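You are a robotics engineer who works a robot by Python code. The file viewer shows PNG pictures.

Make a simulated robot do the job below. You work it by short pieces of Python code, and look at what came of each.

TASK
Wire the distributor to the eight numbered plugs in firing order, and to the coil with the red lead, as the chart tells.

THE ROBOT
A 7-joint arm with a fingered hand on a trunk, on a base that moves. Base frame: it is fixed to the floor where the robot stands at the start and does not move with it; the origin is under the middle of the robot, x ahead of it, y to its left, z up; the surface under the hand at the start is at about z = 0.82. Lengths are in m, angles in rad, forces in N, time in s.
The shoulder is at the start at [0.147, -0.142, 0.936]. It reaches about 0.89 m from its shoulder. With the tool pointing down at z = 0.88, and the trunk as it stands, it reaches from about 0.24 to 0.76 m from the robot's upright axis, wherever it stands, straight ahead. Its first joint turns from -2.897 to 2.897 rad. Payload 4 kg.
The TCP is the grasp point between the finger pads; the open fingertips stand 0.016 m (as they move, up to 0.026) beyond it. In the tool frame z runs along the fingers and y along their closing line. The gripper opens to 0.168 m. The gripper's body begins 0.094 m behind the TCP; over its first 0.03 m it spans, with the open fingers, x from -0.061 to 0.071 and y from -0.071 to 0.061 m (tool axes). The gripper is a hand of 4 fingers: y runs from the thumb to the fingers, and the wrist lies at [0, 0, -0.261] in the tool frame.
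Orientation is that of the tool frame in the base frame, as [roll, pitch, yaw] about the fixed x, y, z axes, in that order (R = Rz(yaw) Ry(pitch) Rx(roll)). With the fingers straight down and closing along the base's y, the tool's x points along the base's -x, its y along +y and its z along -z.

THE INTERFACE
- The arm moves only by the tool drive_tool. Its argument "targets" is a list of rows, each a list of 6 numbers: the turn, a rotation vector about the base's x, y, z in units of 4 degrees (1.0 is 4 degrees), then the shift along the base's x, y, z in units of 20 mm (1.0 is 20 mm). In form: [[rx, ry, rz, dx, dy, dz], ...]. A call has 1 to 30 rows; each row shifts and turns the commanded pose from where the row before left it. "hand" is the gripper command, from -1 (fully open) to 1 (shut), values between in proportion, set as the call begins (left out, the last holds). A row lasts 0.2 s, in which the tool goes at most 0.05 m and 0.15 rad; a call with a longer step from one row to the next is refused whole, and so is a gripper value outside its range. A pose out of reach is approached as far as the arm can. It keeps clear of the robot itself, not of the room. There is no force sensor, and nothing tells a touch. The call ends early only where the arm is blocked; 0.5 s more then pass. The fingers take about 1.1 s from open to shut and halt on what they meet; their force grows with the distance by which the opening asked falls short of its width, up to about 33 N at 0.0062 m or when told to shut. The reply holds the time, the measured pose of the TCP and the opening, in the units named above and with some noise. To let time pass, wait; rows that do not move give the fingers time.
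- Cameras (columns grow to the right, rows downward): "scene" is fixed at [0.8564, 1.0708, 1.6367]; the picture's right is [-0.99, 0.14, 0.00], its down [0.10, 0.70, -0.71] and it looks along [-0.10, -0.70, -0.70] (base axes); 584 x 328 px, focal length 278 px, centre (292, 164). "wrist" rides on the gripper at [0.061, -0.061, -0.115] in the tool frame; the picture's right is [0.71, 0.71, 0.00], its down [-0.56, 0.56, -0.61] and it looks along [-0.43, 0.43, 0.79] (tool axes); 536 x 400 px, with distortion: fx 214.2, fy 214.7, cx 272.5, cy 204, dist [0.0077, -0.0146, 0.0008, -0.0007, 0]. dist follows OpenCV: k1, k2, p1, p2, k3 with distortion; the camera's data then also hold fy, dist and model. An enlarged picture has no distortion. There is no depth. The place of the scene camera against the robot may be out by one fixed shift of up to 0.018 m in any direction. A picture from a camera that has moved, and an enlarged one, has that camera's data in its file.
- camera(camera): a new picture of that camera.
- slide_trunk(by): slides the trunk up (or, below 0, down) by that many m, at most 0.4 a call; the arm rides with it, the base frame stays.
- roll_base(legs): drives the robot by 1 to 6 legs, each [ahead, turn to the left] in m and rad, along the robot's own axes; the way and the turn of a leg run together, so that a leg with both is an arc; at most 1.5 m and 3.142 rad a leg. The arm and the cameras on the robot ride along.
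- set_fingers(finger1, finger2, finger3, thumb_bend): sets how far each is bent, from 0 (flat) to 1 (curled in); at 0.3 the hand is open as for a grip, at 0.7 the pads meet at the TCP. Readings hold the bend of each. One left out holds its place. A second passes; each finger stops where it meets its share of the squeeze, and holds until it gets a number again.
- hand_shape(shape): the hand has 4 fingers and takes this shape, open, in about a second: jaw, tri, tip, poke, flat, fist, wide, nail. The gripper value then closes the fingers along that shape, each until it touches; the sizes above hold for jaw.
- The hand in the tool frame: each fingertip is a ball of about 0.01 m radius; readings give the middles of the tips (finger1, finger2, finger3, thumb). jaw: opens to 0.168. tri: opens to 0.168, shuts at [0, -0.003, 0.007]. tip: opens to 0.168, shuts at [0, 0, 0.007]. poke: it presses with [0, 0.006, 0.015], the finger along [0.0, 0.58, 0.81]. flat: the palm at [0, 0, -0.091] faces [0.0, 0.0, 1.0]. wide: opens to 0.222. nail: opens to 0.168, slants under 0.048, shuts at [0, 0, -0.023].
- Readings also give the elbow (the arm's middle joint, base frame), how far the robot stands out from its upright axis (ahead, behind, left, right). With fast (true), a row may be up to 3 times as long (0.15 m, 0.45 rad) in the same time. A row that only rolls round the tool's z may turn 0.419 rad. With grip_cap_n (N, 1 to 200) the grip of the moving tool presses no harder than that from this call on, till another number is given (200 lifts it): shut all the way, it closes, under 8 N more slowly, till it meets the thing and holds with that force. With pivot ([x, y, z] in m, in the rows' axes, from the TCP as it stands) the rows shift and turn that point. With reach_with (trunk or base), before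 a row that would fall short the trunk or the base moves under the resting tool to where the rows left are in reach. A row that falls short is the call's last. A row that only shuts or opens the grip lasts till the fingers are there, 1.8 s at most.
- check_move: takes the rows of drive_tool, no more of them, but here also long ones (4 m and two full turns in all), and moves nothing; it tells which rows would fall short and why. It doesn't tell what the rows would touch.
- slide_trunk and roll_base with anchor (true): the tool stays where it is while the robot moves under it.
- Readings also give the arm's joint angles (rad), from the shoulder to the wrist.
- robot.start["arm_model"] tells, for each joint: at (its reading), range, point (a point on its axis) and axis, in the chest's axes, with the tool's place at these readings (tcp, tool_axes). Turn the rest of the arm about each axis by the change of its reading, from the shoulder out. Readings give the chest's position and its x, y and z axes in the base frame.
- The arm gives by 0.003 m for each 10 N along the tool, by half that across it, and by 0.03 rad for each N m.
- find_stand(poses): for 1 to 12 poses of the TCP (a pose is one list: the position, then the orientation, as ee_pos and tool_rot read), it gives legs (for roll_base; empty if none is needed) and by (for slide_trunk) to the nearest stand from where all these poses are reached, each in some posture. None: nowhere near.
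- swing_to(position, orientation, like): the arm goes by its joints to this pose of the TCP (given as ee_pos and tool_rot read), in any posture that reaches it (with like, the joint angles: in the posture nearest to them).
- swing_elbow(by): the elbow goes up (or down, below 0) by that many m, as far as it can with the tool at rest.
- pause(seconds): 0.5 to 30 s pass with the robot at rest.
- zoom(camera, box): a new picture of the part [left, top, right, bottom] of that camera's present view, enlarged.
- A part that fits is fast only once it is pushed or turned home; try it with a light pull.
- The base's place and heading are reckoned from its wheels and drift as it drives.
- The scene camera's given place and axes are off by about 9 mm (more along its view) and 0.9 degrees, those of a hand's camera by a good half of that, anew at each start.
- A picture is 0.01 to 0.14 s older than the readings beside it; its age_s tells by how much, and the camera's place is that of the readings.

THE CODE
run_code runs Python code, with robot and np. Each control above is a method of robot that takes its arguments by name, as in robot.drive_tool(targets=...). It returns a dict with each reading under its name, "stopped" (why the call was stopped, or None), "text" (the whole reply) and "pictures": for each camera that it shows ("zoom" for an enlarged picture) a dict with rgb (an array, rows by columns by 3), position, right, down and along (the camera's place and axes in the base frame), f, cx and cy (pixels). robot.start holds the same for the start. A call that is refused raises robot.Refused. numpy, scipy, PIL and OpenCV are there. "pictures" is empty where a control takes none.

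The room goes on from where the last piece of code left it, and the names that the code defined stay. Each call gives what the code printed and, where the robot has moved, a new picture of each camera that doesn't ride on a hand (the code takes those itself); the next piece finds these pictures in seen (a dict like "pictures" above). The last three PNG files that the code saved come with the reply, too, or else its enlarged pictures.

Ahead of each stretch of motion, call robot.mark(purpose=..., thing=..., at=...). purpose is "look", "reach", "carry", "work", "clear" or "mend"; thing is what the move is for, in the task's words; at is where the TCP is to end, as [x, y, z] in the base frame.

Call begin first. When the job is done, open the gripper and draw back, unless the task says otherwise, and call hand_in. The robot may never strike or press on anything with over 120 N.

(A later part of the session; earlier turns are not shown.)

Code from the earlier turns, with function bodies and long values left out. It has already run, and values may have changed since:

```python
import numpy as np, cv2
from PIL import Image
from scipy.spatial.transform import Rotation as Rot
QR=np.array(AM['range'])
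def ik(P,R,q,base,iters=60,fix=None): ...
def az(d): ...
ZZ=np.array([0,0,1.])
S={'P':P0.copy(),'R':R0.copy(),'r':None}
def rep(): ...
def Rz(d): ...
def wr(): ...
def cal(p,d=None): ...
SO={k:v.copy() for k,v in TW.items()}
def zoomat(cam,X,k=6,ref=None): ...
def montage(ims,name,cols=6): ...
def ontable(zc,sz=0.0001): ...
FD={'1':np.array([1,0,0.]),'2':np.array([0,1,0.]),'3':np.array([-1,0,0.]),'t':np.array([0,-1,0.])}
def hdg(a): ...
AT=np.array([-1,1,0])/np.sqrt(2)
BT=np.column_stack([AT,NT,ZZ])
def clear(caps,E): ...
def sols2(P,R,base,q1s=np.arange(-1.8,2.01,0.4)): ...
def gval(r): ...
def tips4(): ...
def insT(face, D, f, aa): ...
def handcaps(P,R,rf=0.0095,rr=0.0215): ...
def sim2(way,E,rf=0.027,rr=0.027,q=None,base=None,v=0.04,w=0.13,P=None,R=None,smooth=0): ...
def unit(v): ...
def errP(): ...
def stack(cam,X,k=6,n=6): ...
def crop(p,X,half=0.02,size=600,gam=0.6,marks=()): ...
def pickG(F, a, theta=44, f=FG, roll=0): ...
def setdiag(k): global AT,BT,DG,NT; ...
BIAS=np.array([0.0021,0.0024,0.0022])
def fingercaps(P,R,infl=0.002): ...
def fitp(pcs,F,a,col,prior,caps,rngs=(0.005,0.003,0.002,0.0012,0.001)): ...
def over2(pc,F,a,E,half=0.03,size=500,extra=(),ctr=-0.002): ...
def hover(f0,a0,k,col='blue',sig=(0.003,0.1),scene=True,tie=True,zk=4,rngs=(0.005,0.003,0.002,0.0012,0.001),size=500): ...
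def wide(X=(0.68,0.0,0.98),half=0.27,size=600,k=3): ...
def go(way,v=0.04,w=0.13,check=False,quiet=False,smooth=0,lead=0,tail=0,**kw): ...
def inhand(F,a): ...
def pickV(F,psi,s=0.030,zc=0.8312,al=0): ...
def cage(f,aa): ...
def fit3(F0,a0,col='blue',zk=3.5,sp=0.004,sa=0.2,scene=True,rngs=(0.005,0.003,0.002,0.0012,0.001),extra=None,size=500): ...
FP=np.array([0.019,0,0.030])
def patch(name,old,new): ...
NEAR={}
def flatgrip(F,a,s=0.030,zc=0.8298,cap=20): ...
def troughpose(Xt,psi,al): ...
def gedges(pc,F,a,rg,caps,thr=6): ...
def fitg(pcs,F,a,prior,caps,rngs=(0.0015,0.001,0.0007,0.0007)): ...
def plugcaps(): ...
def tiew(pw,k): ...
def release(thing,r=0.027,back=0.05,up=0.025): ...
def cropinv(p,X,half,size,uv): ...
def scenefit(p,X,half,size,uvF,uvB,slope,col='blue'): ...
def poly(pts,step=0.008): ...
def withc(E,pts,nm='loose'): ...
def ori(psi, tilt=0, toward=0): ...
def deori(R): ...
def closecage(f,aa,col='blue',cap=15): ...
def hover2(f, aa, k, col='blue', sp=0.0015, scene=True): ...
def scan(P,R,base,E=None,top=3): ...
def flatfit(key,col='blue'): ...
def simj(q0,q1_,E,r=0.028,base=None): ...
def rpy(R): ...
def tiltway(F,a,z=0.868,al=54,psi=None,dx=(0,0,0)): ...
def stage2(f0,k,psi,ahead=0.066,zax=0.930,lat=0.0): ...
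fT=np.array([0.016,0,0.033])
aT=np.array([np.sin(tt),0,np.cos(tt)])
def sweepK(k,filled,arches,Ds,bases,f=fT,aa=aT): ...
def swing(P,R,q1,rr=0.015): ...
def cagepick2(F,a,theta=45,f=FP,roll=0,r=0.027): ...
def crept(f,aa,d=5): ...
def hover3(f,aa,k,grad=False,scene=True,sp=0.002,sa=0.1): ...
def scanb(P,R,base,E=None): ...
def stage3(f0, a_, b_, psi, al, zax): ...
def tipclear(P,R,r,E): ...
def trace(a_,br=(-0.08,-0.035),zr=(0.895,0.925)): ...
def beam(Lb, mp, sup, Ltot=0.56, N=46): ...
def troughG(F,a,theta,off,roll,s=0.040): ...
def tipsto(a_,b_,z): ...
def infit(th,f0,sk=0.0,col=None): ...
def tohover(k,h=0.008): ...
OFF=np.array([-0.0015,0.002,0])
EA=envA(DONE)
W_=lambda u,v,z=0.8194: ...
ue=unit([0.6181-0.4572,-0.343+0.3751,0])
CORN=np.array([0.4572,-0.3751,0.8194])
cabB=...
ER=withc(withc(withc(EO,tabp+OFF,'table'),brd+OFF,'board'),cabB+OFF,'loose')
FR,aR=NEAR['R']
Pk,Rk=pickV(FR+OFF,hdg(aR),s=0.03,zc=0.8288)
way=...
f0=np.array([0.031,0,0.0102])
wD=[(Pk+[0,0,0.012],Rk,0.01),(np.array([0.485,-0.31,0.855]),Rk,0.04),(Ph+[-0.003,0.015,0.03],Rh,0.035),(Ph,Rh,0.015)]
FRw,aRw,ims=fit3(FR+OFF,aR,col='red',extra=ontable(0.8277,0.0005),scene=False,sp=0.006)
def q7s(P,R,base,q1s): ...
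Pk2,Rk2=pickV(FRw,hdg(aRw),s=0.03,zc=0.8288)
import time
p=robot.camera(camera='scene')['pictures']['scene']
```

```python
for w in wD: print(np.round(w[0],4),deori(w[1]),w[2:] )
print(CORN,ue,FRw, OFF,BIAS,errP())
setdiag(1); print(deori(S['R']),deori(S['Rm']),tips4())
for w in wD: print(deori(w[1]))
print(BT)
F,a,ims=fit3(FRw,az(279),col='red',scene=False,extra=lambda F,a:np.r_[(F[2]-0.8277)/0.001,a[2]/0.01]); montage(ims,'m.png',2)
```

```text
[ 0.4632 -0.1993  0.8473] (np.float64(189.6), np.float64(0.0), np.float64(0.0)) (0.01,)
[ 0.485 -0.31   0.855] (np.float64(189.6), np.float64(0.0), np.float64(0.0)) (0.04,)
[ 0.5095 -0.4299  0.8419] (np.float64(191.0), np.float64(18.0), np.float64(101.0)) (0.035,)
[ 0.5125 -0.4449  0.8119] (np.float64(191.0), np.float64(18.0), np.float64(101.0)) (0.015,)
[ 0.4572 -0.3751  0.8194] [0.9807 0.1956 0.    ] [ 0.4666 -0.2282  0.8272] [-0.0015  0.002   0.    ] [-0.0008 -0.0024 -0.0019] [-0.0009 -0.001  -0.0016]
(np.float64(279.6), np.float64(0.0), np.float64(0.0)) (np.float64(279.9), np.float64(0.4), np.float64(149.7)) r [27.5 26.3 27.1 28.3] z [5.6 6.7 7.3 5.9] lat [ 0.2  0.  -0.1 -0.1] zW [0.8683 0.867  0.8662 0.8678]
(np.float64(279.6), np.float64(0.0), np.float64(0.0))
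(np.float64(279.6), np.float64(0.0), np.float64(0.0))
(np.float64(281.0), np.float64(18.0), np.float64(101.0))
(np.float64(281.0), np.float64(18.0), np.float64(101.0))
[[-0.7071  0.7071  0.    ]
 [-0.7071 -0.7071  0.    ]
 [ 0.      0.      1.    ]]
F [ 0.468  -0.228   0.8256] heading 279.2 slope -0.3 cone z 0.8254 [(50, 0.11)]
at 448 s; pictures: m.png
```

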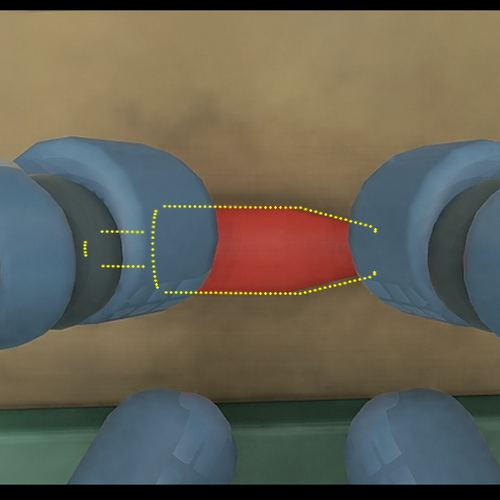

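```python
FRw=np.array([0.468,-0.228,0.8277]); aR=az(279.2)
print(set(ER[1]))
setdiag(2)
ne=np.array([ue[1],-ue[0],0])
for over,dr in ((0.067,18),(0.078,24)):
  for hd in (280,272):
    Xc=CORN+0.048*ue+[0,0,0.0035]
    d=np.radians(dr); a=az(hd)*np.cos(d)-ZZ*np.sin(d)
    cone=Xc+az(hd)*over*np.cos(d*0.65)-ZZ*over*np.sin(d*0.65); F=cone+0.043*a
    print('over',over,'hd',hd,'F',F)
    for sk in (0,8):
      for roll_ in (-15,0,15):
        a2=Rz(-sk)@a; F2=F-0.03*a+0.03*a2
        P,R=pickG(F2,a2,45,f=FP,roll=roll_); c=clear(handcaps(P,R,0.027,0.027),ER)
        print('   sk',sk,'roll',roll_,deori(R),'clr %.1f'%(c[0]*1000),c[1:],q7s(P,R,S['base'],[0.6,1.0,1.4,1.8]))
setdiag(1)
```

```text
{'t4', 'tb', 't3', 't2', 'plate', 't8', 'archf', 'Pe', 'tC', 'Pb', 'tW', 'td', 'archd', 'arche', 'P6', 'sup', 't7', 'Pf', 'tf', 'te', 'table', 'coil', 'tcoil', 'tab', 'archc', 'chart', 'board', 'Pc', 't6', 'tg', 't1', 'tc', 'P3', 'ta', 'Pd', 't5', 'P5', 'P7', 'loose', 'cap'}
over 0.067 hd 280 F [ 0.5228 -0.4706  0.796 ]
   sk 0 roll -15 (np.float64(288.1), np.float64(29.8), np.float64(258.4)) clr 7.5 ('prox3', 'table') 0.6: m0.66 q7 2.89 | 1.4: m0.85 q7 3.00 | 1.8: m0.71 q7 2.82
   sk 0 roll 0 (np.float64(280.0), np.float64(27.0), np.float64(280.0)) clr 12.6 ('prox2', 'table') 0.6: m0.50 q7 3.00
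   sk 0 roll 15 (np.float64(271.9), np.float64(29.8), np.float64(301.6)) clr 5.7 ('prox2', 'table') 1.4: m0.55 q7 -2.89 | 1.8: m0.86 q7 -2.87
   sk 8 roll -15 (np.float64(280.1), np.float64(29.8), np.float64(250.4)) clr 14.0 ('prox3', 'table') 0.6: m0.75 q7 2.99
   sk 8 roll 0 (np.float64(272.0), np.float64(27.0), np.float64(272.0)) clr 8.4 ('prox2', 'table') 1.0: m0.61 q7 -2.98 | 1.4: m0.84 q7 -2.93
   sk 8 roll 15 (np.float64(263.9), np.float64(29.8), np.float64(293.6)) clr 0.8 ('prox2', 'table') 1.0: m0.42 q7 -2.83 | 1.4: m0.61 q7 -2.73 | 1.8: m0.88 q7 -2.74
over 0.067 hd 272 F [ 0.508  -0.4721  0.796 ]
   sk 0 roll -15 (np.float64(280.1), np.float64(29.8), np.float64(250.4)) clr 13.0 ('prox3', 'table') 0.6: m0.71 q7 2.99 | 1.8: m0.59 q7 2.83
   sk 0 roll 0 (np.float64(272.0), np.float64(27.0), np.float64(272.0)) clr 7.6 ('prox2', 'table') 1.0: m0.57 q7 -2.99 | 1.4: m0.79 q7 -2.93 | 1.8: m0.83 q7 -2.99
   sk 0 roll 15 (np.float64(263.9), np.float64(29.8), np.float64(293.6)) clr -0.2 ('prox2', 'table') 1.0: m0.38 q7 -2.84 | 1.4: m0.56 q7 -2.73 | 1.8: m0.87 q7 -2.74
   sk 8 roll -15 (np.float64(272.1), np.float64(29.8), np.float64(242.4)) clr 15.2 ('prox2', 'table') 
   sk 8 roll 0 (np.float64(264.0), np.float64(27.0), np.float64(264.0)) clr 4.8 ('prox2', 'table') 1.0: m0.64 q7 -2.86 | 1.4: m0.88 q7 -2.83 | 1.8: m0.82 q7 -2.92
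   sk 8 roll 15 (np.float64(255.9), np.float64(29.8), np.float64(285.6)) clr -3.7 ('prox2', 'table') 0.6: m0.39 q7 -2.87 | 1.0: m0.43 q7 -2.67 | 1.4: m0.63 q7 -2.58 | 1.8: m0.85 q7 -2.62
over 0.078 hd 280 F [ 0.5241 -0.4784  0.7844]
   sk 0 roll -15 (np.float64(288.7), np.float64(24.3), np.float64(253.6)) clr 18.2 ('prox3', 'table') 0.6: m0.78 q7 2.79 | 1.0: m0.85 q7 2.91 | 1.4: m0.93 q7 2.92 | 1.8: m0.75 q7 2.73
   sk 0 roll 0 (np.float64(280.0), np.float64(21.0), np.float64(280.0)) clr 22.8 ('prox2', 'table') 0.6: m0.63 q7 2.92
   sk 0 roll 15 (np.float64(271.3), np.float64(24.3), np.float64(306.4)) clr 16.4 ('prox2', 'table') 0.6: m0.50 q7 2.98 | 1.4: m0.65 q7 -2.96 | 1.8: m0.96 q7 -2.93
   sk 8 roll -15 (np.float64(280.7), np.float64(24.3), np.float64(245.6)) clr 24.8 ('prox3', 'table') 0.6: m0.86 q7 2.90 | 1.4: m0.88 q7 3.00
   sk 8 roll 0 (np.float64(272.0), np.float64(21.0), np.float64(272.0)) clr 17.9 ('prox2', 'table') 1.4: m0.93 q7 -3.00
   sk 8 roll 15 (np.float64(263.3), np.float64(24.3), np.float64(298.4)) clr 11.3 ('prox2', 'table') 1.0: m0.51 q7 -2.93 | 1.4: m0.69 q7 -2.80 | 1.8: m0.97 q7 -2.79
over 0.078 hd 272 F [ 0.5083 -0.48    0.7844]
   sk 0 roll -15 (np.float64(280.7), np.float64(24.3), np.float64(245.6)) clr 23.7 ('prox3', 'table') 0.6: m0.82 q7 2.89 | 1.8: m0.63 q7 2.74
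   sk 0 roll 0 (np.float64(272.0), np.float64(21.0), np.float64(272.0)) clr 16.8 ('prox2', 'table') 1.4: m0.87 q7 -3.00
   sk 0 roll 15 (np.float64(263.3), np.float64(24.3), np.float64(298.4)) clr 10.2 ('prox2', 'table') 1.0: m0.47 q7 -2.95 | 1.4: m0.64 q7 -2.82 | 1.8: m0.95 q7 -2.79
   sk 8 roll -15 (np.float64(272.7), np.float64(24.3), np.float64(237.6)) clr 22.3 ('prox2', 'table') 0.6: m0.90 q7 2.99
   sk 8 roll 0 (np.float64(264.0), np.float64(21.0), np.float64(264.0)) clr 13.1 ('prox2', 'table') 1.0: m0.72 q7 -2.95 | 1.4: m0.94 q7 -2.88 | 1.8: m0.90 q7 -2.94
   sk 8 roll 15 (np.float64(255.3), np.float64(24.3), np.float64(290.4)) clr 6.4 ('prox2', 'table') 0.6: m0.49 q7 -2.96 | 1.0: m0.50 q7 -2.77 | 1.4: m0.69 q7 -2.66 | 1.8: m0.95 q7 -2.66
at 448 s; pictures: none, as the robot has not moved
```

```python
FRw=np.array([0.4672,-0.2282,0.8277]); aR=az(279.2)
robot.mark(purpose='reach',thing='red lead, near plug',at=[0.4624,-0.1986,0.8353])
f0=flatgrip(FRw,aR,zc=0.8288)
print(f0)
montage([crop(zoomat('wrist',FRw-0.025*aR,k=2.5),FRw-0.025*aR,half=0.05,size=600)],'m.png',1)
```

```text
resid [ 0.9 -1.   3. ] r [27.5 27.2 26.8 27.3] z [5.6 5.6 6.5 6.3] lat [ 0.2  0.3 -0.5 -0.9] zW [0.8328 0.8328 0.8317 0.8319]
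r [17.  16.  20.8 22. ] z [5.5 4.9 6.1 5.4] lat [-0.3 -0.7 -0.4 -0.5] zW [0.8301 0.8307 0.8293 0.83  ]
[0.0298 0.     0.0102]
at 451 s; pictures: scene, m.png
```

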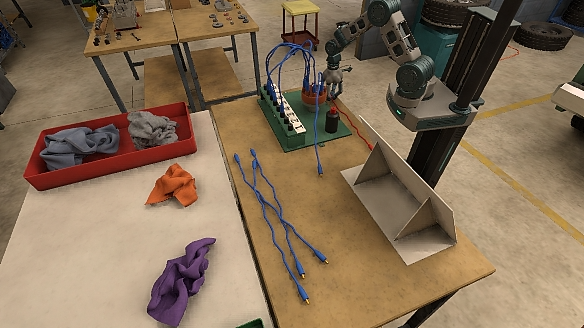

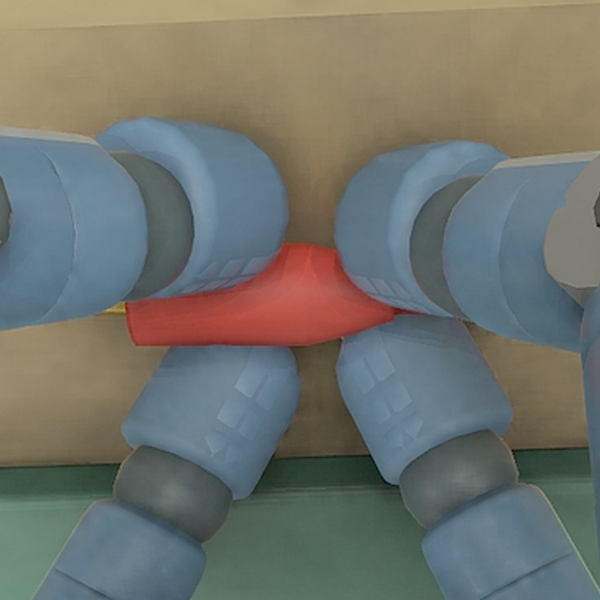

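```python
Rf=ori(273,19,93); af=Rf@AT; Ff=np.array([0.5115,-0.4755,0.790])
Pf=Ff-Rf@(BT@f0)-errP()*[1,1,0]+[0,0,0.0015]
wD=[(S['P']+[0.001,-0.004,0.013],S['R'],0.01),(np.array([0.487,-0.30,0.853]),ori(280),0.04),(np.array([0.506,-0.38,0.850]),ori(277,4,97),0.04),(Pf+[-0.001,0.016,0.030],ori(274,14,94),0.03),(Pf,Rf,0.014)]
print(Pf,af); q=sim2(wD,ER,0.02,0.02,smooth=1)
```

```text
[ 0.5112 -0.4493  0.8108] [ 0.0495 -0.9442 -0.3256]
rows 6 unreached 0 margin 0.62 skel 0.328 arm (0.093, 'j6', 'archf') hand (0.0109, 'tip2', 'board', array([ 0.465, -0.207,  0.84 ])) q [ 0.53  0.59  1.25  0.81 -0.6   1.35 -1.39]
at 451 s; pictures: none, as the robot has not moved
```

```python
robot.mark(purpose='carry',thing='red lead, near plug, to overhang for a regrip',at=list(map(float,Pf)))
go(wD,smooth=1); print(tips4())
montage([crop(zoomat('wrist',Ff-0.035*af,k=2),Ff-0.035*af,half=0.08,size=650),wide(X=(0.47,-0.2,0.85),half=0.3,size=650,k=3.5)],'m.png',2)
```

```text
t 454.1 pos [ 0.5095 -0.4502  0.8098] err mm [-1.7 -0.9 -1. ] deg [0.01 0.12 0.21] q [ 0.53  0.6   1.23  0.83 -0.58  1.35 -1.42] base [ 0.0517 -0.0023  0.0028  1.1012] bend [0.68, 0.68, 0.66, 0.63]
r [15.9 16.  19.9 21. ] z [5.5 4.9 5.2 5.3] lat [-0.6 -0.7 -0.1  0.1] zW [0.8081 0.8087 0.8002 0.8   ]
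at 454 s; pictures: scene, m.png
```

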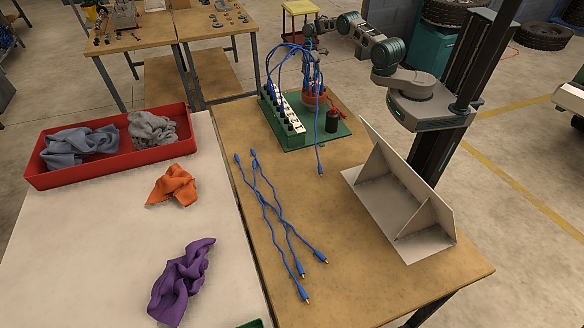

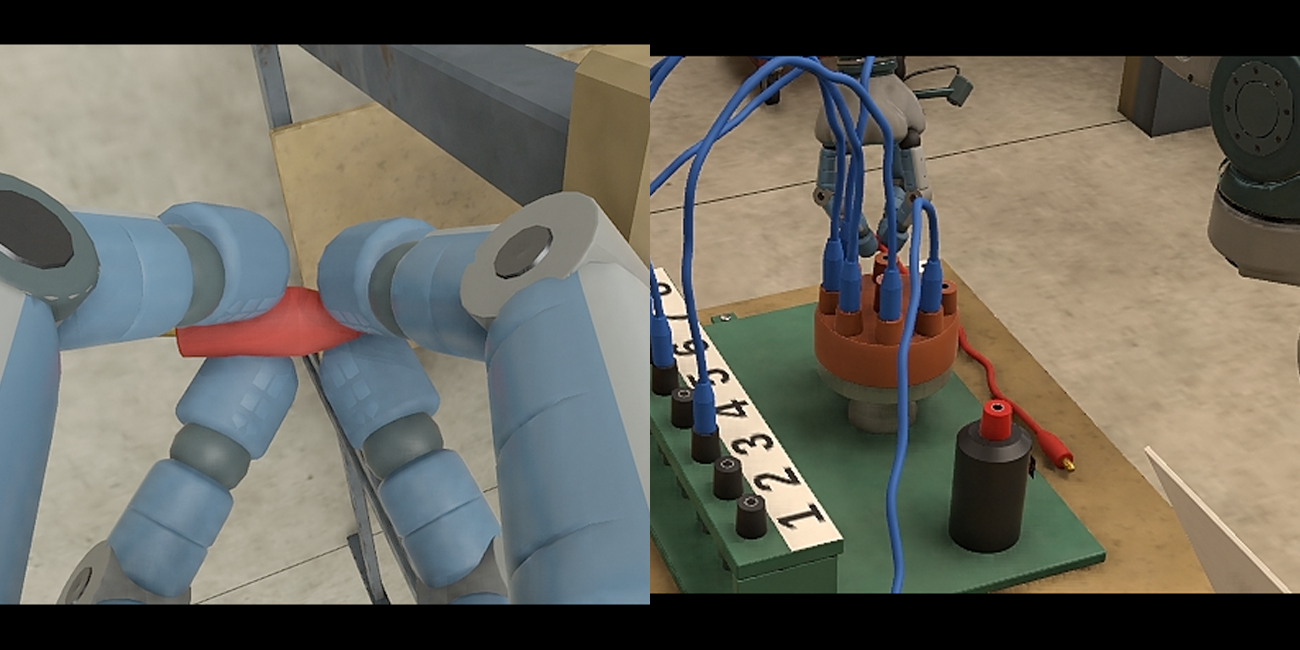

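```python
Pu=S['P']+[0,-0.002,0.035]
robot.mark(purpose='clear',thing='red lead, near plug',at=list(map(float,Pu)))
go([(S['P']+[0,0,0.003],S['R'],0.003),(Pu,S['R'],0.012)],hand=gval(0.031),lead=2); time.sleep(1.0)
Fh,ah,ims=fit3(Ff,af,col='red',scene=False,sp=0.01,zk=2.5,rngs=(0.01,0.006,0.004,0.002,0.001))
p=stack('scene',Ff,n=3)
montage(ims+[crop(wr(),Ff-0.035*af,half=0.12,size=500),over2(cal(p),Fh,ah,None,half=0.06,size=500,ctr=-0.03)],'m.png',3)
```

```text
t 456.6 pos [ 0.5109 -0.453   0.8452] err mm [-0.3 -1.7 -0.6] deg [-0.15  0.1   0.24] q [ 0.66  0.45  1.14  0.88 -0.71  1.38 -1.27] base [ 0.0515 -0.0024  0.0028  1.1012] bend [0.6, 0.6, 0.6, 0.6]
F [ 0.52   -0.4704  0.7769] heading 272.1 slope 10.5 cone z 0.7842 [(44, 0.04)]
at 457 s; pictures: scene, m.png
```

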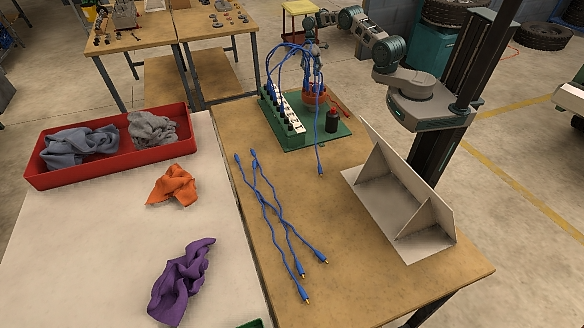

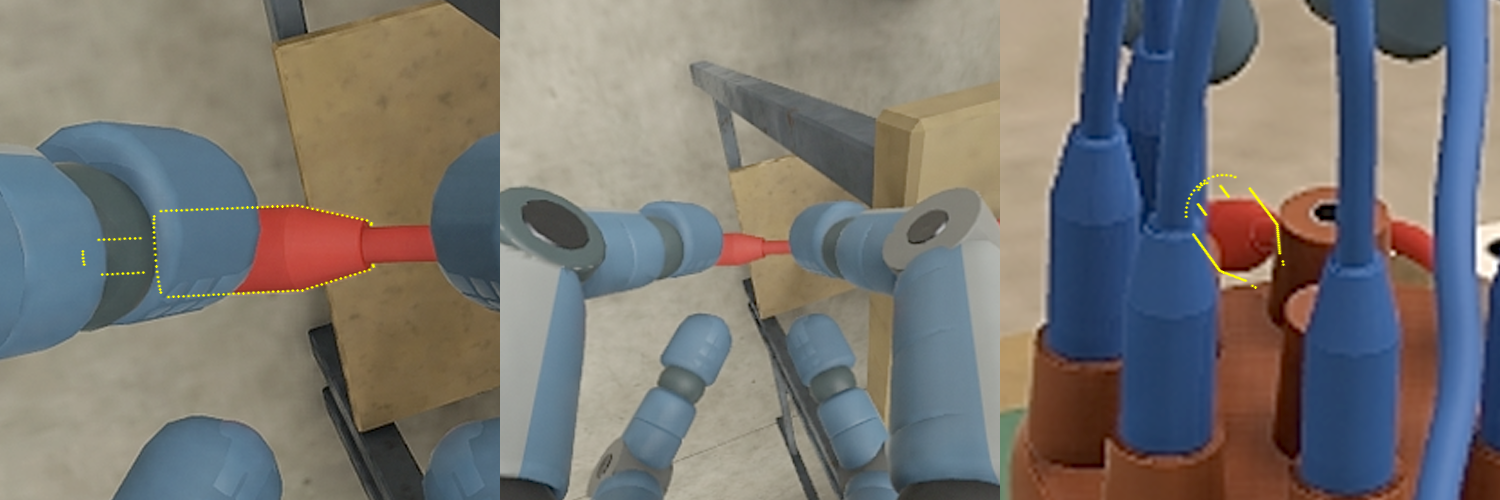

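```python
pw1=cal(stack('wrist',Fh-0.03*ah,k=3,n=2)); caps1=fingercaps(S['Pm'],S['Rm'])
a0=az(280)*np.cos(np.radians(24))-ZZ*np.sin(np.radians(24)); F0=Fh-0.043*ah+0.043*a0
Fh2,ah2,info,_=fitp([pw1],F0,a0,'red',lambda F,a:np.r_[(F-F0)/0.01,(a[2]-a0[2])/0.02],caps1,(0.004,0.002,0.001,0.001))
print(Fh2,hdg(ah2),np.degrees(np.arcsin(ah2[2])),info,'cone',Fh2-0.043*ah2,'overhang',(Fh2-0.043*ah2-CORN)@ne)
montage([over2(pw1,Fh2,ah2,None,half=0.04,size=600,ctr=-0.03),over2(cal(p),Fh2,ah2,None,half=0.04,size=600,ctr=-0.03)],'m.png',2)
setdiag(2)
for sk in (0,6,12):
  for roll_ in (0,8,15):
    a2=Rz(-sk)@ah2; F2=Fh2-0.03*ah2+0.03*a2
    P,R=pickG(F2,a2,45,f=FP,roll=roll_); c=clear(handcaps(P,R,0.027,0.027),ER)
    print('   sk',sk,'roll',roll_,deori(R),'clr %.1f'%(c[0]*1000),c[1:],q7s(P,R,S['base'],[1.0,1.3,1.6,1.9]))
```

```text
[ 0.5236 -0.4678  0.7705] 279.9176745081885 -23.817766050787764 [(46, 0.05)] cone [ 0.5168 -0.4291  0.7879] overhang 0.06459659108603595
   sk 0 roll 0 (np.float64(279.9), np.float64(21.2), np.float64(279.9)) clr 9.6 ('prox2', 'table') 
   sk 0 roll 8 (np.float64(275.3), np.float64(22.2), np.float64(295.0)) clr 6.3 ('prox2', 'table') 1.6: m0.88 q7 -2.98 | 1.9: m0.84 q7 -3.00
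   sk 0 roll 15 (np.float64(271.3), np.float64(24.4), np.float64(306.2)) clr 3.4 ('prox2', 'table') 1.3: m0.58 q7 -2.95 | 1.6: m0.77 q7 -2.90 | 1.9: m0.88 q7 -2.90
   sk 6 roll 0 (np.float64(273.9), np.float64(21.2), np.float64(273.9)) clr 5.8 ('prox2', 'table') 1.3: m0.82 q7 -3.00 | 1.6: m1.07 q7 -3.00
   sk 6 roll 8 (np.float64(269.3), np.float64(22.2), np.float64(289.0)) clr 2.5 ('prox2', 'table') 1.0: m0.57 q7 -2.98 | 1.3: m0.70 q7 -2.90 | 1.6: m0.92 q7 -2.88 | 1.9: m0.82 q7 -2.91
   sk 6 roll 15 (np.float64(265.3), np.float64(24.4), np.float64(300.2)) clr -0.4 ('prox2', 'table') 1.0: m0.48 q7 -2.93 | 1.3: m0.60 q7 -2.83 | 1.6: m0.81 q7 -2.78 | 1.9: m0.85 q7 -2.80
   sk 12 roll 0 (np.float64(267.9), np.float64(21.2), np.float64(267.9)) clr 2.8 ('prox2', 'table') 1.0: m0.71 q7 -2.96 | 1.3: m0.87 q7 -2.91 | 1.6: m1.04 q7 -2.92
   sk 12 roll 8 (np.float64(263.3), np.float64(22.2), np.float64(283.0)) clr -0.5 ('prox2', 'table') 1.0: m0.60 q7 -2.87 | 1.3: m0.74 q7 -2.79 | 1.6: m0.97 q7 -2.78 | 1.9: m0.80 q7 -2.83
   sk 12 roll 15 (np.float64(259.3), np.float64(24.4), np.float64(294.2)) clr -3.7 ('prox2', 'table') 1.0: m0.51 q7 -2.80 | 1.3: m0.63 q7 -2.71 | 1.6: m0.84 q7 -2.68 | 1.9: m0.82 q7 -2.70
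at 457 s; pictures: m.png
```

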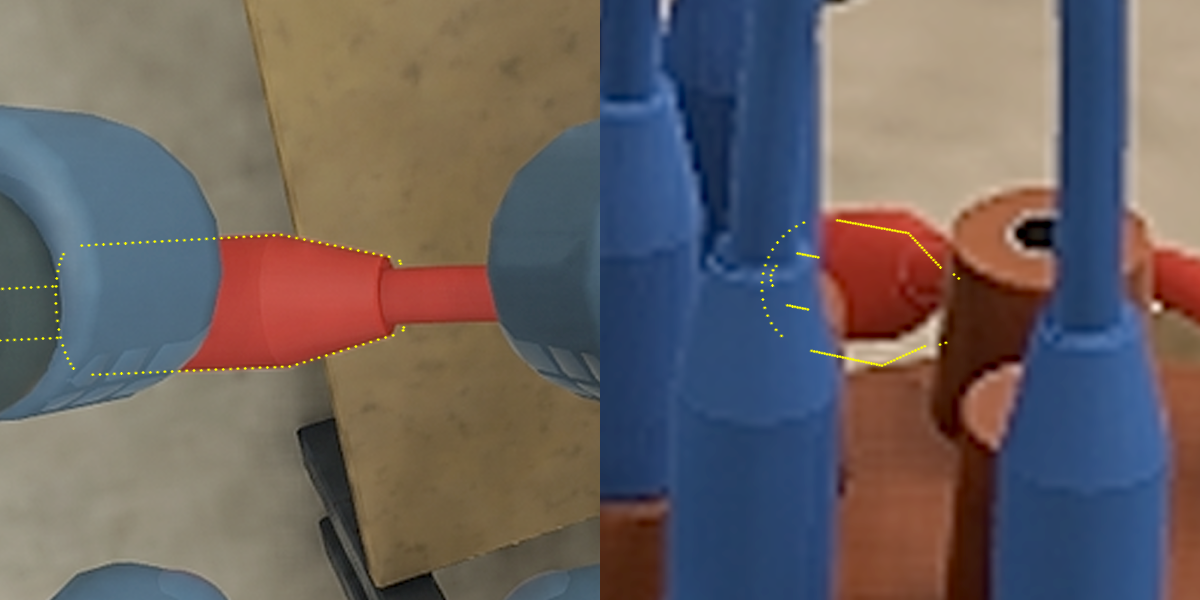

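```python
a0=az(281)*np.cos(np.radians(26))-ZZ*np.sin(np.radians(26)); Fh3=np.array([0.5155,-0.429,0.790])+0.043*a0
b=S['base']
for th in (45,52):
 for sk,roll_ in ((0,10),(0,20),(5,12)):
  a2=Rz(-sk)@a0; F2=Fh3-0.03*a0+0.03*a2
  t=np.radians(th); f=np.array([0,0,0.0065])+Rot.from_rotvec([0,np.radians(th-45),0]).apply(FP-[0,0,0.0065])
  P,R=pickG(F2,a2,th,f=f,roll=roll_); c=clear(handcaps(P,R,0.027,0.027),ER)
  print('th',th,'sk',sk,'roll',roll_,deori(R),'clr %.1f'%(c[0]*1000),c[1:])
  for dx,dz in ((0,0),(0,-0.08),(0.06,0),(0.12,0)):
    print('      ',dx,dz,q7s(P,R,(b[0]+dx,b[1],b[2],b[3]+dz),[1.0,1.3,1.6,1.9]))
for bx in (0.05,0.11,0.17):
  for D in (26,34,42):
    P,R=insT(SO['C'],D,fT,aT); print(bx,D,'%.1f'%(clear(handcaps(P,R,0.016,0.016),EA)[0]*1000),scanb(P,R,(bx,0,0,1.102)))
```

```text
th 45 sk 0 roll 10 (np.float64(275.1), np.float64(20.6), np.float64(301.4)) clr 7.9 ('prox2', 'table')
       0 0 1.6: m0.86 q7 -2.99 | 1.9: m0.88 q7 -2.99
       0 -0.08 
       0.06 0 
       0.12 0 1.0: m0.19 q7 2.86
th 45 sk 0 roll 20 (np.float64(269.1), np.float64(24.9), np.float64(316.1)) clr 3.6 ('prox2', 'table')
       0 0 1.3: m0.54 q7 -2.97 | 1.6: m0.72 q7 -2.89 | 1.9: m0.93 q7 -2.87
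       0 -0.08 1.3: m0.51 q7 -2.98 | 1.6: m0.69 q7 -2.91 | 1.9: m0.93 q7 -2.89
       0.06 0 1.6: m0.48 q7 -2.97 | 1.9: m0.70 q7 -2.92
       0.12 0 1.0: m0.14 q7 2.79
th 45 sk 5 roll 12 (np.float64(268.9), np.float64(21.3), np.float64(299.9)) clr 3.6 ('prox2', 'table')
       0 0 1.3: m0.65 q7 -2.92 | 1.6: m0.85 q7 -2.87 | 1.9: m0.87 q7 -2.88
       0 -0.08 1.3: m0.62 q7 -2.96 | 1.6: m0.83 q7 -2.92 | 1.9: m0.87 q7 -2.93
       0.06 0 1.3: m0.42 q7 -2.99 | 1.6: m0.59 q7 -2.91 | 1.9: m0.82 q7 -2.90
       0.12 0 1.0: m0.18 q7 2.98 | 1.6: m0.37 q7 -2.99 | 1.9: m0.57 q7 -2.95
th 52 sk 0 roll 10 (np.float64(275.7), np.float64(14.7), np.float64(313.7)) clr 13.2 ('prox2', 'table')
       0 0 
       0 -0.08 
       0.06 0 1.0: m0.44 q7 2.95
       0.12 0 1.0: m0.29 q7 2.79 | 1.3: m0.34 q7 2.96
th 52 sk 0 roll 20 (np.float64(270.3), np.float64(20.7), np.float64(330.7)) clr 9.7 ('prox2', 'table')
       0 0 1.6: m0.80 q7 -2.96 | 1.9: m0.96 q7 -2.91
       0 -0.08 1.6: m0.77 q7 -2.95 | 1.9: m0.96 q7 -2.91
       0.06 0 1.0: m0.37 q7 2.94 | 1.9: m0.78 q7 -2.99
       0.12 0 1.0: m0.24 q7 2.74 | 1.3: m0.26 q7 2.92
th 52 sk 5 roll 12 (np.float64(269.6), np.float64(15.7), np.float64(313.2)) clr 8.9 ('prox2', 'table')
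       0 0 1.3: m0.72 q7 -2.99 | 1.6: m0.92 q7 -2.93 | 1.9: m0.95 q7 -2.91
       0 -0.08 1.3: m0.70 q7 -3.00 | 1.6: m0.91 q7 -2.94 | 1.9: m0.95 q7 -2.93
       0.06 0 1.6: m0.66 q7 -2.99 | 1.9: m0.90 q7 -2.95
       0.12 0 1.0: m0.28 q7 2.89
0.05 26 -1.3 -1.4:m0.00 sk371 c148 | -1.0:m0.32 sk334 c146 | -0.6:m0.55 sk328 c144 | -0.2:m0.27 sk357 c144 | 0.2:m0.09 sk410 c145 | 0.6:m0.06 sk446 c148 | 1.0:m0.20 sk446 c148 | 1.4:m0.44 sk446 c147 | 1.8:m0.63 sk446 c147
0.05 34 -1.2 -1.0:m0.31 sk334 c140 | -0.6:m0.58 sk328 c138 | -0.2:m0.36 sk357 c137 | 0.2:m0.17 sk410 c138 | 0.6:m0.13 sk454 c140 | 1.0:m0.25 sk454 c142 | 1.4:m0.49 sk454 c142 | 1.8:m0.69 sk454 c141
0.05 42 -0.4 -1.0:m0.30 sk334 c134 | -0.6:m0.49 sk328 c131 | -0.2:m0.46 sk357 c130 | 0.2:m0.25 sk410 c131 | 0.6:m0.20 sk461 c133 | 1.0:m0.31 sk461 c135 | 1.4:m0.56 sk460 c135 | 1.8:m0.75 sk461 c135
0.11 26 -1.3 -1.0:m0.17 sk291 c144 | -0.6:m0.41 sk292 c142 | -0.2:m0.14 sk329 c128 | 1.4:m0.20 sk446 c147 | 1.8:m0.46 sk446 c147
0.11 34 -1.2 -1.0:m0.17 sk291 c138 | -0.6:m0.49 sk292 c136 | -0.2:m0.22 sk329 c128 | 0.2:m0.01 sk386 c136 | 1.0:m0.03 sk454 c142 | 1.4:m0.24 sk454 c142 | 1.8:m0.52 sk454 c142
0.11 42 -0.4 -1.0:m0.17 sk291 c132 | -0.6:m0.49 sk292 c129 | -0.2:m0.30 sk329 c128 | 0.2:m0.08 sk386 c129 | 0.6:m0.00 sk449 c131 | 1.0:m0.09 sk461 c134 | 1.4:m0.30 sk461 c135 | 1.8:m0.59 sk460 c135
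0.17 26 -1.3 -0.6:m0.26 sk262 c94 | -0.2:m0.05 sk307 c75 | 1.8:m0.22 sk446 c147
0.17 34 -1.2 -1.0:m0.01 sk252 c136 | -0.6:m0.29 sk262 c94 | -0.2:m0.13 sk307 c75 | 1.4:m0.02 sk454 c142 | 1.8:m0.27 sk454 c142
0.17 42 -0.4 -1.0:m0.02 sk252 c130 | -0.6:m0.32 sk262 c94 | -0.2:m0.20 sk307 c75 | 1.4:m0.07 sk461 c135 | 1.8:m0.33 sk461 c135
at 457 s; pictures: none, as the robot has not moved
```

```python
print([j['range'] for j in robot.start['arm_model']['joints']] if 'joints' in robot.start['arm_model'] else robot.start['arm_model'])
def fth(th): return np.array([0,0,0.0065])+Rot.from_rotvec([0,np.radians(th-45),0]).apply(FP-[0,0,0.0065])
a2=Rz(-5)@a0; F2=Fh3-0.03*a0+0.03*a2
Pk,Rk=pickG(F2,a2,49,f=fth(49),roll=14); n=-Rk[:,2]; n=unit(n-a0*(n@a0)*0.5)
Pp=Pk+0.05*n
red=poly([Fh3+0.015*a0+[0,0,0.005],Fh3-0.043*a0+[0,0,0.007],CORN+0.045*ue+[0,0,0.008],[0.47,-0.2,0.826]])
ER2=withc(ER,red,'red')
for q1 in (1.6,1.75,1.9):
    qb=sols2(Pp,Rk,S['base'],[q1])[0]; print(np.round(qb,2)); o=simj(S['q'],qb,ER2,r=0.031); print(np.round(o[::4],3).tolist())
print(Pp,deori(Rk))
```

```text
{'at': [1.02049, -1.24861, -0.19373, 1.37253, -0.00367, 1.96297, -1.33919], 'range': [[-2.86234, 2.86234], [-2.35619, 2.35619], [-1.46608, 2.05949], [0.03491, 2.56563], [-1.46608, 1.46608], [-2.00713, 2.00713], [-3.00197, 3.00197]], 'point': [[0.06, 0.0, -0.1597], [0.1468, -0.1415, -0.0797], [0.1468, -0.1415, 0.0001], [0.132, -0.1449, 0.2644], [0.309, -0.1038, 0.3784], [0.3764, -0.0879, 0.407], [0.3764, -0.088, 0.337]], 'axis': [[0.0, 0.0, -1.0], [0.0, 0.0, -1.0], [-0.2261, 0.9741, 0.0], [-0.2261, 0.9741, 0.0], [0.3722, 0.0864, -0.9241], [-0.2294, 0.9733, -0.0014], [0.0003, -0.0014, -1.0]], 'slides': [False, False, False, False, False, False, False], 'tcp': [0.3764, -0.0883, 0.1462], 'tool_axes': [[-1.0,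 0.0, -0.0003], [0.0, 1.0, -0.0014], [0.0003, -0.0014, -1.0]]}
[ 1.6  -1.07  0.67  1.77  0.12  0.39 -2.91]
arm (0.217, 'j6', 'red') hand (0.005, 'tip2', 'red')
[[0.511, -0.454, 0.845], [0.541, -0.454, 0.841], [0.558, -0.453, 0.836], [0.561, -0.451, 0.832], [0.552, -0.449, 0.831], [0.533, -0.446, 0.834], [0.506, -0.443, 0.842]]
[ 1.75 -1.25  0.74  1.64  0.13  0.45 -2.9 ]
arm (0.217, 'j6', 'red') hand (0.007, 'tip2', 'red')
[[0.511, -0.454, 0.845], [0.54, -0.458, 0.84], [0.555, -0.46, 0.835], [0.557, -0.459, 0.832], [0.548, -0.456, 0.83], [0.53, -0.451, 0.833], [0.506, -0.443, 0.842]]
[ 1.9  -1.41  0.81  1.5   0.14  0.52 -2.9 ]
arm (0.217, 'j6', 'red') hand (0.009, 'tip2', 'red')
[[0.511, -0.454, 0.845], [0.537, -0.463, 0.84], [0.55, -0.468, 0.835], [0.552, -0.469, 0.831], [0.543, -0.465, 0.83], [0.527, -0.457, 0.833], [0.506, -0.443, 0.842]]
[ 0.5064 -0.4431  0.8423] (np.float64(268.2), np.float64(19.0), np.float64(310.2))
at 457 s; pictures: none, as the robot has not moved
```

```python
Pp=Pk+0.058*n
robot.mark(purpose='reach',thing='red lead, near plug',at=list(map(float,Pk)))
swing(Pp,Rk,1.78,rr=0.031)
pw2=cal(stack('wrist',Fh3-0.015*a0,k=3,n=2)); caps2=fingercaps(S['Pm'],S['Rm'])
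Fh4,ah4,info,_=fitp([pw2],Fh3,a0,'red',lambda F,a:np.r_[(F-Fh3)/0.006,(a-a0)/0.1],caps2,(0.008,0.005,0.003,0.002,0.001))
print(Fh4,hdg(ah4),np.degrees(np.arcsin(ah4[2])),info)
montage([over2(pw1,Fh4,ah4,None,half=0.04,size=550,ctr=-0.02),over2(pw2,Fh4,ah4,None,half=0.04,size=550,ctr=-0.02),over2(cal(stack('scene',Fh4,n=2)),Fh4,ah4,None,half=0.04,size=550,ctr=-0.02)],'m.png',3)
```

```text
arm (0.218, 'link1', 'cap') hand (0.214, 'lobe', 'cap')
t 459.8 pos [ 0.5043 -0.4444  0.8495] err mm [-0.6 -0.8 -0.6] deg [-0.14 -0.04  0.05] q [ 1.7  -1.18  0.7   1.69  0.12  0.43 -2.91] base [ 0.0516 -0.0011  0.0028  1.1045] bend [0.6, 0.6, 0.6, 0.6]
[ 0.5236 -0.4688  0.7677] 284.07186430869535 -30.34857245378098 [(122, 0.05)]
at 460 s; pictures: scene, m.png
```

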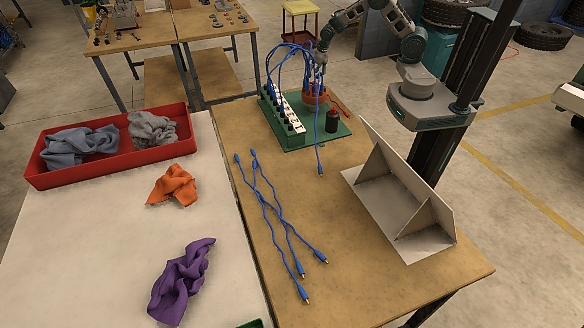

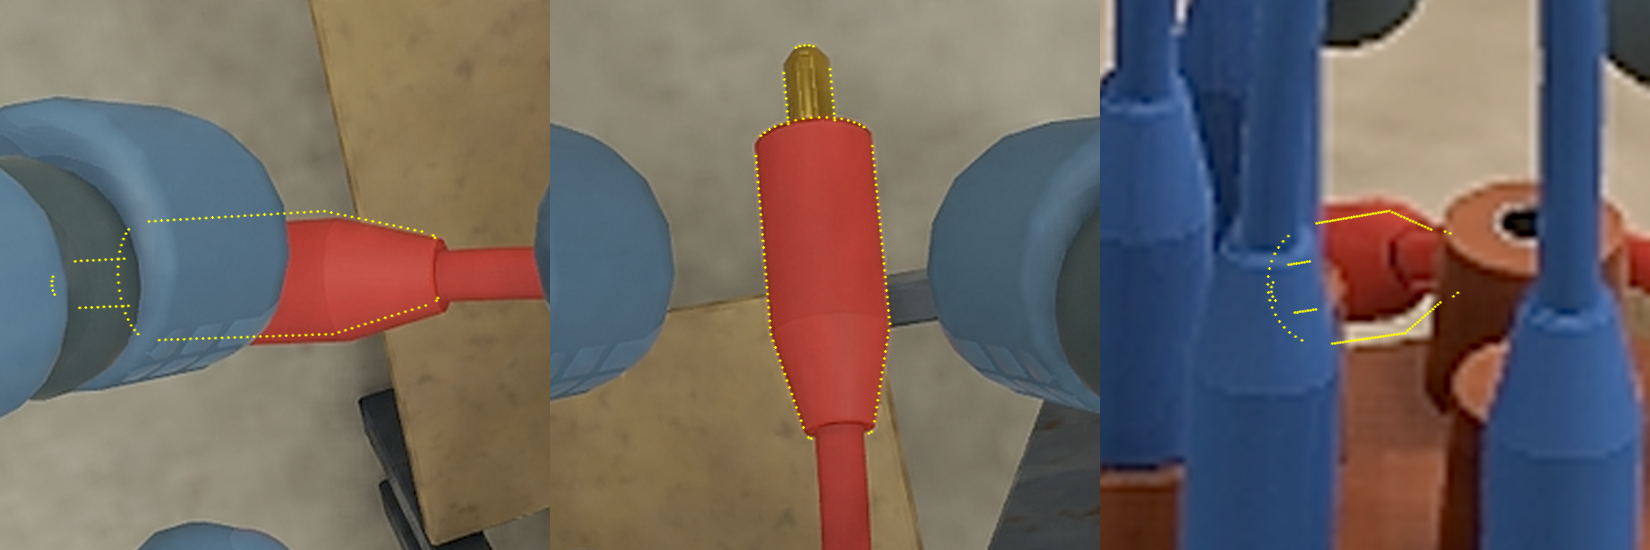

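```python
Fh5,ah5,info,_=fitp([pw1,pw2],Fh4,ah4,'red',lambda F,a:np.r_[(F-Fh4)/0.003,(a-ah4)/0.05],caps2,(0.002,0.001,0.001))
print(Fh5,hdg(ah5),np.degrees(np.arcsin(ah5[2])),info)
Fh5=(Fh4+Fh5)/2; ah5=unit(ah4+ah5)
for th in (42,46):
 for sk,roll_ in ((4,16),(4,22),(8,12),(8,18),(11,10)):
  n_=unit(-ZZ-ah5*(-ZZ@ah5)); a2=Rot.from_rotvec(n_*np.radians(sk)).apply(ah5); F2=Fh5-0.03*ah5+0.03*a2
  P,R=pickG(F2,a2,th,f=fth(th),roll=roll_); c=clear(handcaps(P,R,0.028,0.028),ER); q,ok=ik(P,R,S['q'],S['base'])
  print('th',th,'sk',sk,'roll',roll_,deori(R),'clr %.1f'%(c[0]*1000),c[1:],ok,np.round(q,2))
```

```text
[ 0.5236 -0.4688  0.7677] 284.08670195420547 -30.392770211091644 [(0, 9), (122, 0.05)]
th 42 sk 4 roll 16 (np.float64(269.2), np.float64(21.5), np.float64(309.6)) clr 7.5 ('prox2', 'table') True [ 1.68 -1.19  0.86  1.68  0.14  0.25 -2.89]
th 42 sk 4 roll 22 (np.float64(265.3), np.float64(24.4), np.float64(316.8)) clr 4.9 ('prox2', 'table') True [ 1.73 -1.21  0.85  1.72  0.1   0.15 -2.82]
th 42 sk 8 roll 12 (np.float64(267.2), np.float64(20.2), np.float64(298.6)) clr 6.0 ('prox2', 'table') True [ 1.63 -1.17  0.87  1.65  0.21  0.33 -2.86]
th 42 sk 8 roll 18 (np.float64(263.3), np.float64(22.6), np.float64(307.3)) clr 3.3 ('prox2', 'table') True [ 1.68 -1.2   0.86  1.7   0.17  0.23 -2.78]
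th 42 sk 11 roll 10 (np.float64(265.0), np.float64(19.8), np.float64(291.4)) clr 4.6 ('prox2', 'table') True [ 1.6  -1.16  0.88  1.63  0.25  0.37 -2.83]
th 46 sk 4 roll 16 (np.float64(269.7), np.float64(18.7), np.float64(317.7)) clr 10.7 ('prox2', 'table') True [ 1.68 -1.14  0.87  1.64  0.07  0.32 -2.92]
th 46 sk 4 roll 22 (np.float64(266.0), np.float64(22.1), np.float64(325.1)) clr 8.2 ('prox2', 'table') True [ 1.73 -1.16  0.86  1.68  0.02  0.22 -2.86]
th 46 sk 8 roll 12 (np.float64(267.5), np.float64(16.9), np.float64(305.8)) clr 9.1 ('prox2', 'table') True [ 1.63 -1.12  0.87  1.61  0.13  0.39 -2.89]
th 46 sk 8 roll 18 (np.float64(263.9), np.float64(19.9), np.float64(315.5)) clr 6.6 ('prox2', 'table') True [ 1.69 -1.16  0.86  1.66  0.09  0.28 -2.81]
th 46 sk 11 roll 10 (np.float64(265.3), np.float64(16.3), np.float64(297.8)) clr 7.7 ('prox2', 'table') True [ 1.6  -1.11  0.88  1.59  0.18  0.43 -2.85]
at 460 s; pictures: none, as the robot has not moved
```

```python
n_=unit(-ZZ-ah5*(-ZZ@ah5)); a2=Rot.from_rotvec(n_*np.radians(5)).apply(ah5); F2=Fh5-0.03*ah5+0.03*a2
Pk,Rk=pickG(F2,a2,45,f=FP,roll=18); e=errP(); n=-Rk[:,2]; n=unit(n-a2*(n@a2)*0.5)
way=[(Pk-e+0.02*n,Rk,0.018),(Pk-e,Rk,0.009)]
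sim2(way,ER,0.031,0.031)
go(way,quiet=True); rep(); print('resid',np.round((S['Pm']-Pk)*1000,1))
f,aa=inhand(Fh5,ah5); f,aa,ims=hover(f,aa,None,col='red',sig=(0.003,0.08),scene=False); cage(f,aa); montage(ims,'m.png',2)
```

```text
rows 3 unreached 0 margin 0.10 skel 0.606 arm (0.171, 'j6', 'table') hand (0.0062, 'prox2', 'table', array([ 0.515, -0.443,  0.792])) q [ 1.7  -1.17  0.86  1.66  0.08  0.27 -2.87]
t 461.4 pos [ 0.5146 -0.4429  0.7916] err mm [-0.9  0.1 -0.6] deg [0.08 0.06 0.03] q [ 1.73 -1.2   0.88  1.63  0.08  0.28 -2.87] base [ 0.0522 -0.002   0.0026  1.1068] bend [0.6, 0.6, 0.6, 0.6]
resid [-0.3  0.9 -0. ]

face [17.9 -3.4 30.5] skew -4.8 theta 42.6 [(111, 0.02)] r [31.9 30.4 30.  30.4] z [7.2 7.3 7.4 6.3] lat 
front s 14.8 off -19.2 lat 21.8; rear s 43.6 off 13.0 lat 21.6;
at 461 s; pictures: scene, m.png
```

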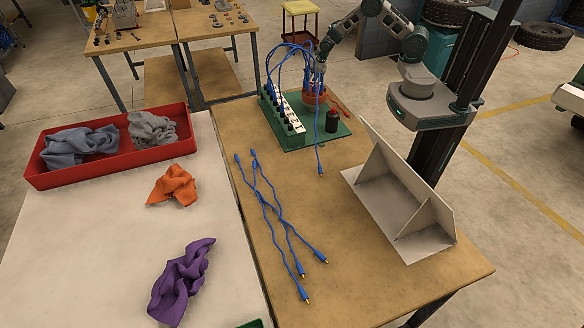

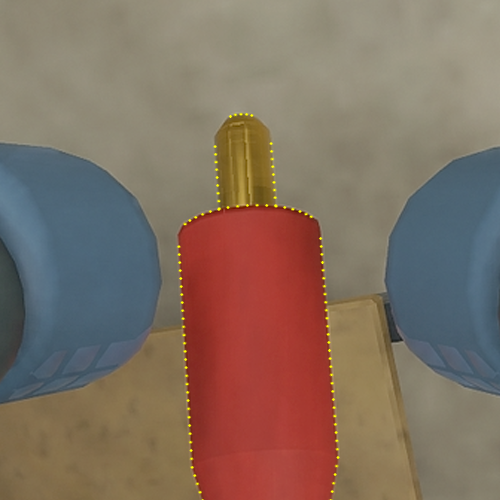

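```python
f,aa,ims=closecage(f,aa,col='red'); montage(ims+[wide(X=(0.55,-0.12,1.0),half=0.25,size=700,k=3.5)],'m.png',2)
rs=np.mean([np.hypot(*t[:2]) for t in S['r']['fingertips']])
for cr in (0,5):
  f_,a_=crept(f,aa,cr)
  for D in (18,26,34,42,50,58):
    P,R=insT(SO['C'],D,f_,a_); c=clear(handcaps(P,R,rs,rs),EA); c2=clear(handcaps(P,R,0.021,0.021),EA); print(cr,D,'%.1f'%(c[0]*1000),c[1:],'%.1f'%(c2[0]*1000),c2[1:])
```

```text
face [16.1 -0.3 32.9] skew -2.9 theta 36.5 [(46, 0.08)] r [13.9 16.8 16.1 13. ] z [6.  6.8 6.6 6.6] lat 
front s 25.4 off -10.3 lat 9.7; rear s 37.6 off 6.8 lat 11.5; 
0 18 4.8 ('dist3', 'Pf') 0.8 ('dist3', 'Pf')
0 26 1.4 ('dist3', 'Pf') -2.2 ('dist3', 'Pf')
0 34 -2.8 ('prox3', 'archf') -6.6 ('prox3', 'archf')
0 42 -5.3 ('prox3', 'archf') -7.5 ('prox3', 'archf')
0 50 -4.6 ('prox3', 'archf') -7.6 ('prox3', 'archf')
0 58 -6.3 ('prox3', 'archf') -6.8 ('prox3', 'archf')
5 18 1.9 ('dist3', 'Pf') -2.1 ('dist3', 'Pf')
5 26 -2.1 ('prox3', 'archf') -5.8 ('prox3', 'archf')
5 34 -5.2 ('prox3', 'archf') -8.5 ('prox3', 'archf')
5 42 -4.4 ('prox3', 'archf') -6.8 ('prox3', 'archf')
5 50 -4.7 ('prox3', 'archf') -5.8 ('prox3', 'archf')
5 58 -5.4 ('prox3', 'archf') -6.5 ('prox3', 'archf')
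at 464 s; pictures: scene, m.png
```

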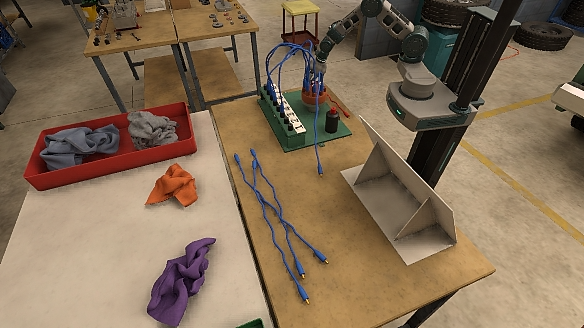

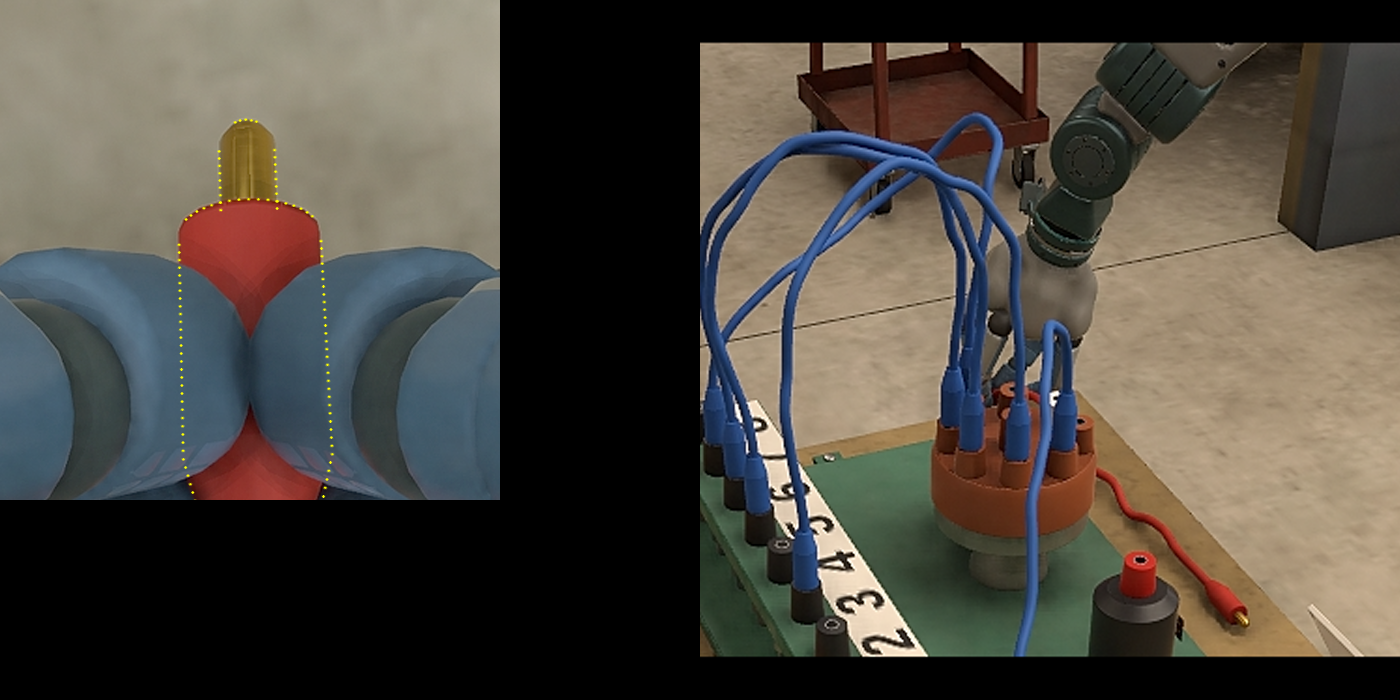

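```python
print(SO['C'],SO['W'])
def sub(E,nm): m=np.array([n in nm for n in E[1]]); return E[0][m],[n for n in E[1] if n in nm]
EL=withc(EA,cabB)
f_,a_=crept(f,aa,3); a_[1]=-0.02; a_=unit(a_)
for D in (4,10,16,22,28,34):
    P,R=insT(SO['C'],D,f_,a_); o=''
    for nm in (['Pf','archf'],['Pb','loose'],['Pc','archc'],['Pd','archd','Pe','arche'],['ta','tW','tg']):
        c=clear(handcaps(P,R,rs,rs),sub(EL,nm)); c2=clear(handcaps(P,R,0.021,0.021),sub(EL,nm)); o+=' %s %.1f/%.1f %s |'%(c[2],c[0]*1000,c2[0]*1000,c[1])
    print(D,o)
D=20
Ph,Rh=insT(SO['C']+[0,0,0.0235],D,f_,a_); Ph=Ph+OFF-errP()
def carry(face,D): return insT(np.array(face),D,f_,a_)
w1=(S['P']+[-0.003,0.004,0.06],S['R'],0.025)
w2=carry([0.497,-0.38,0.92],80); w3=carry([0.485,-0.24,1.0],48); w4=carry([0.505,-0.135,1.005],D+3)
wC=[w1,w2+(0.04,),w3+(0.04,),w4+(0.035,),(Ph-0.02*az(D)+[0,0,0.008],Rh,0.02),(Ph,Rh,0.01)]
for w in wC: print(np.round(w[0],3),deori(w[1]))
q=sim2(wC,withc(ER,cabB),rs,rs,smooth=1)
```

```text
[ 0.5775 -0.1008  0.9632] [ 0.5395 -0.1268  0.9573]
4  Pf 9.5/5.6 dist3 | Pb 2.4/-1.2 tip1 | archc 3.6/-0.3 prox2 | Pd 16.5/12.6 tip2 | tW 22.7/18.4 tipt |
10  Pf 6.9/2.9 dist3 | Pb 5.2/1.9 tip1 | Pc 5.6/1.8 dist2 | Pd 17.5/14.1 tip2 | tW 23.2/19.2 tipt |
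16  Pf 4.6/0.7 dist3 | Pb 8.2/4.8 tip1 | Pc 7.6/3.5 dist2 | Pe 17.3/14.2 tip3 | tg 23.5/19.1 tipt |
22  archf 1.7/-1.9 prox3 | Pb 7.6/7.6 dist2 | Pc 9.9/5.9 dist2 | Pe 16.2/12.5 tip3 | tg 23.0/18.4 tipt |
28  archf -1.0/-4.7 prox3 | Pb 5.7/5.3 dist2 | Pc 12.4/8.5 dist2 | Pe 15.3/11.1 tip3 | tg 22.7/18.0 tipt |
34  archf -2.5/-5.2 prox3 | Pb 4.2/3.4 dist2 | Pc 14.9/10.0 dist2 | Pe 14.6/10.0 tip3 | tg 22.6/17.9 tipt |
[ 0.512 -0.439  0.852] (np.float64(267.2), np.float64(20.4), np.float64(317.0))
[ 0.496 -0.386  0.956] (np.float64(257.9), np.float64(33.5), np.float64(80.0))
[ 0.481 -0.245  1.036] (np.float64(225.9), np.float64(33.5), np.float64(48.0))
[ 0.499 -0.138  1.041] (np.float64(200.9), np.float64(33.5), np.float64(23.0))
[ 0.552 -0.108  1.031] (np.float64(197.9), np.float64(33.5), np.float64(20.0))
[ 0.571 -0.101  1.023] (np.float64(197.9), np.float64(33.5), np.float64(20.0))
rows 19 unreached 4 margin 0.00 skel 0.441 arm (0.165, 'j6', 'archf') hand (0.0042, 'prox3', 'archf', array([ 0.571, -0.101,  1.023])) q [ 0.61 -0.16 -0.37  2.52 -0.47  0.5  -1.22]
at 464 s; pictures: none, as the robot has not moved
```

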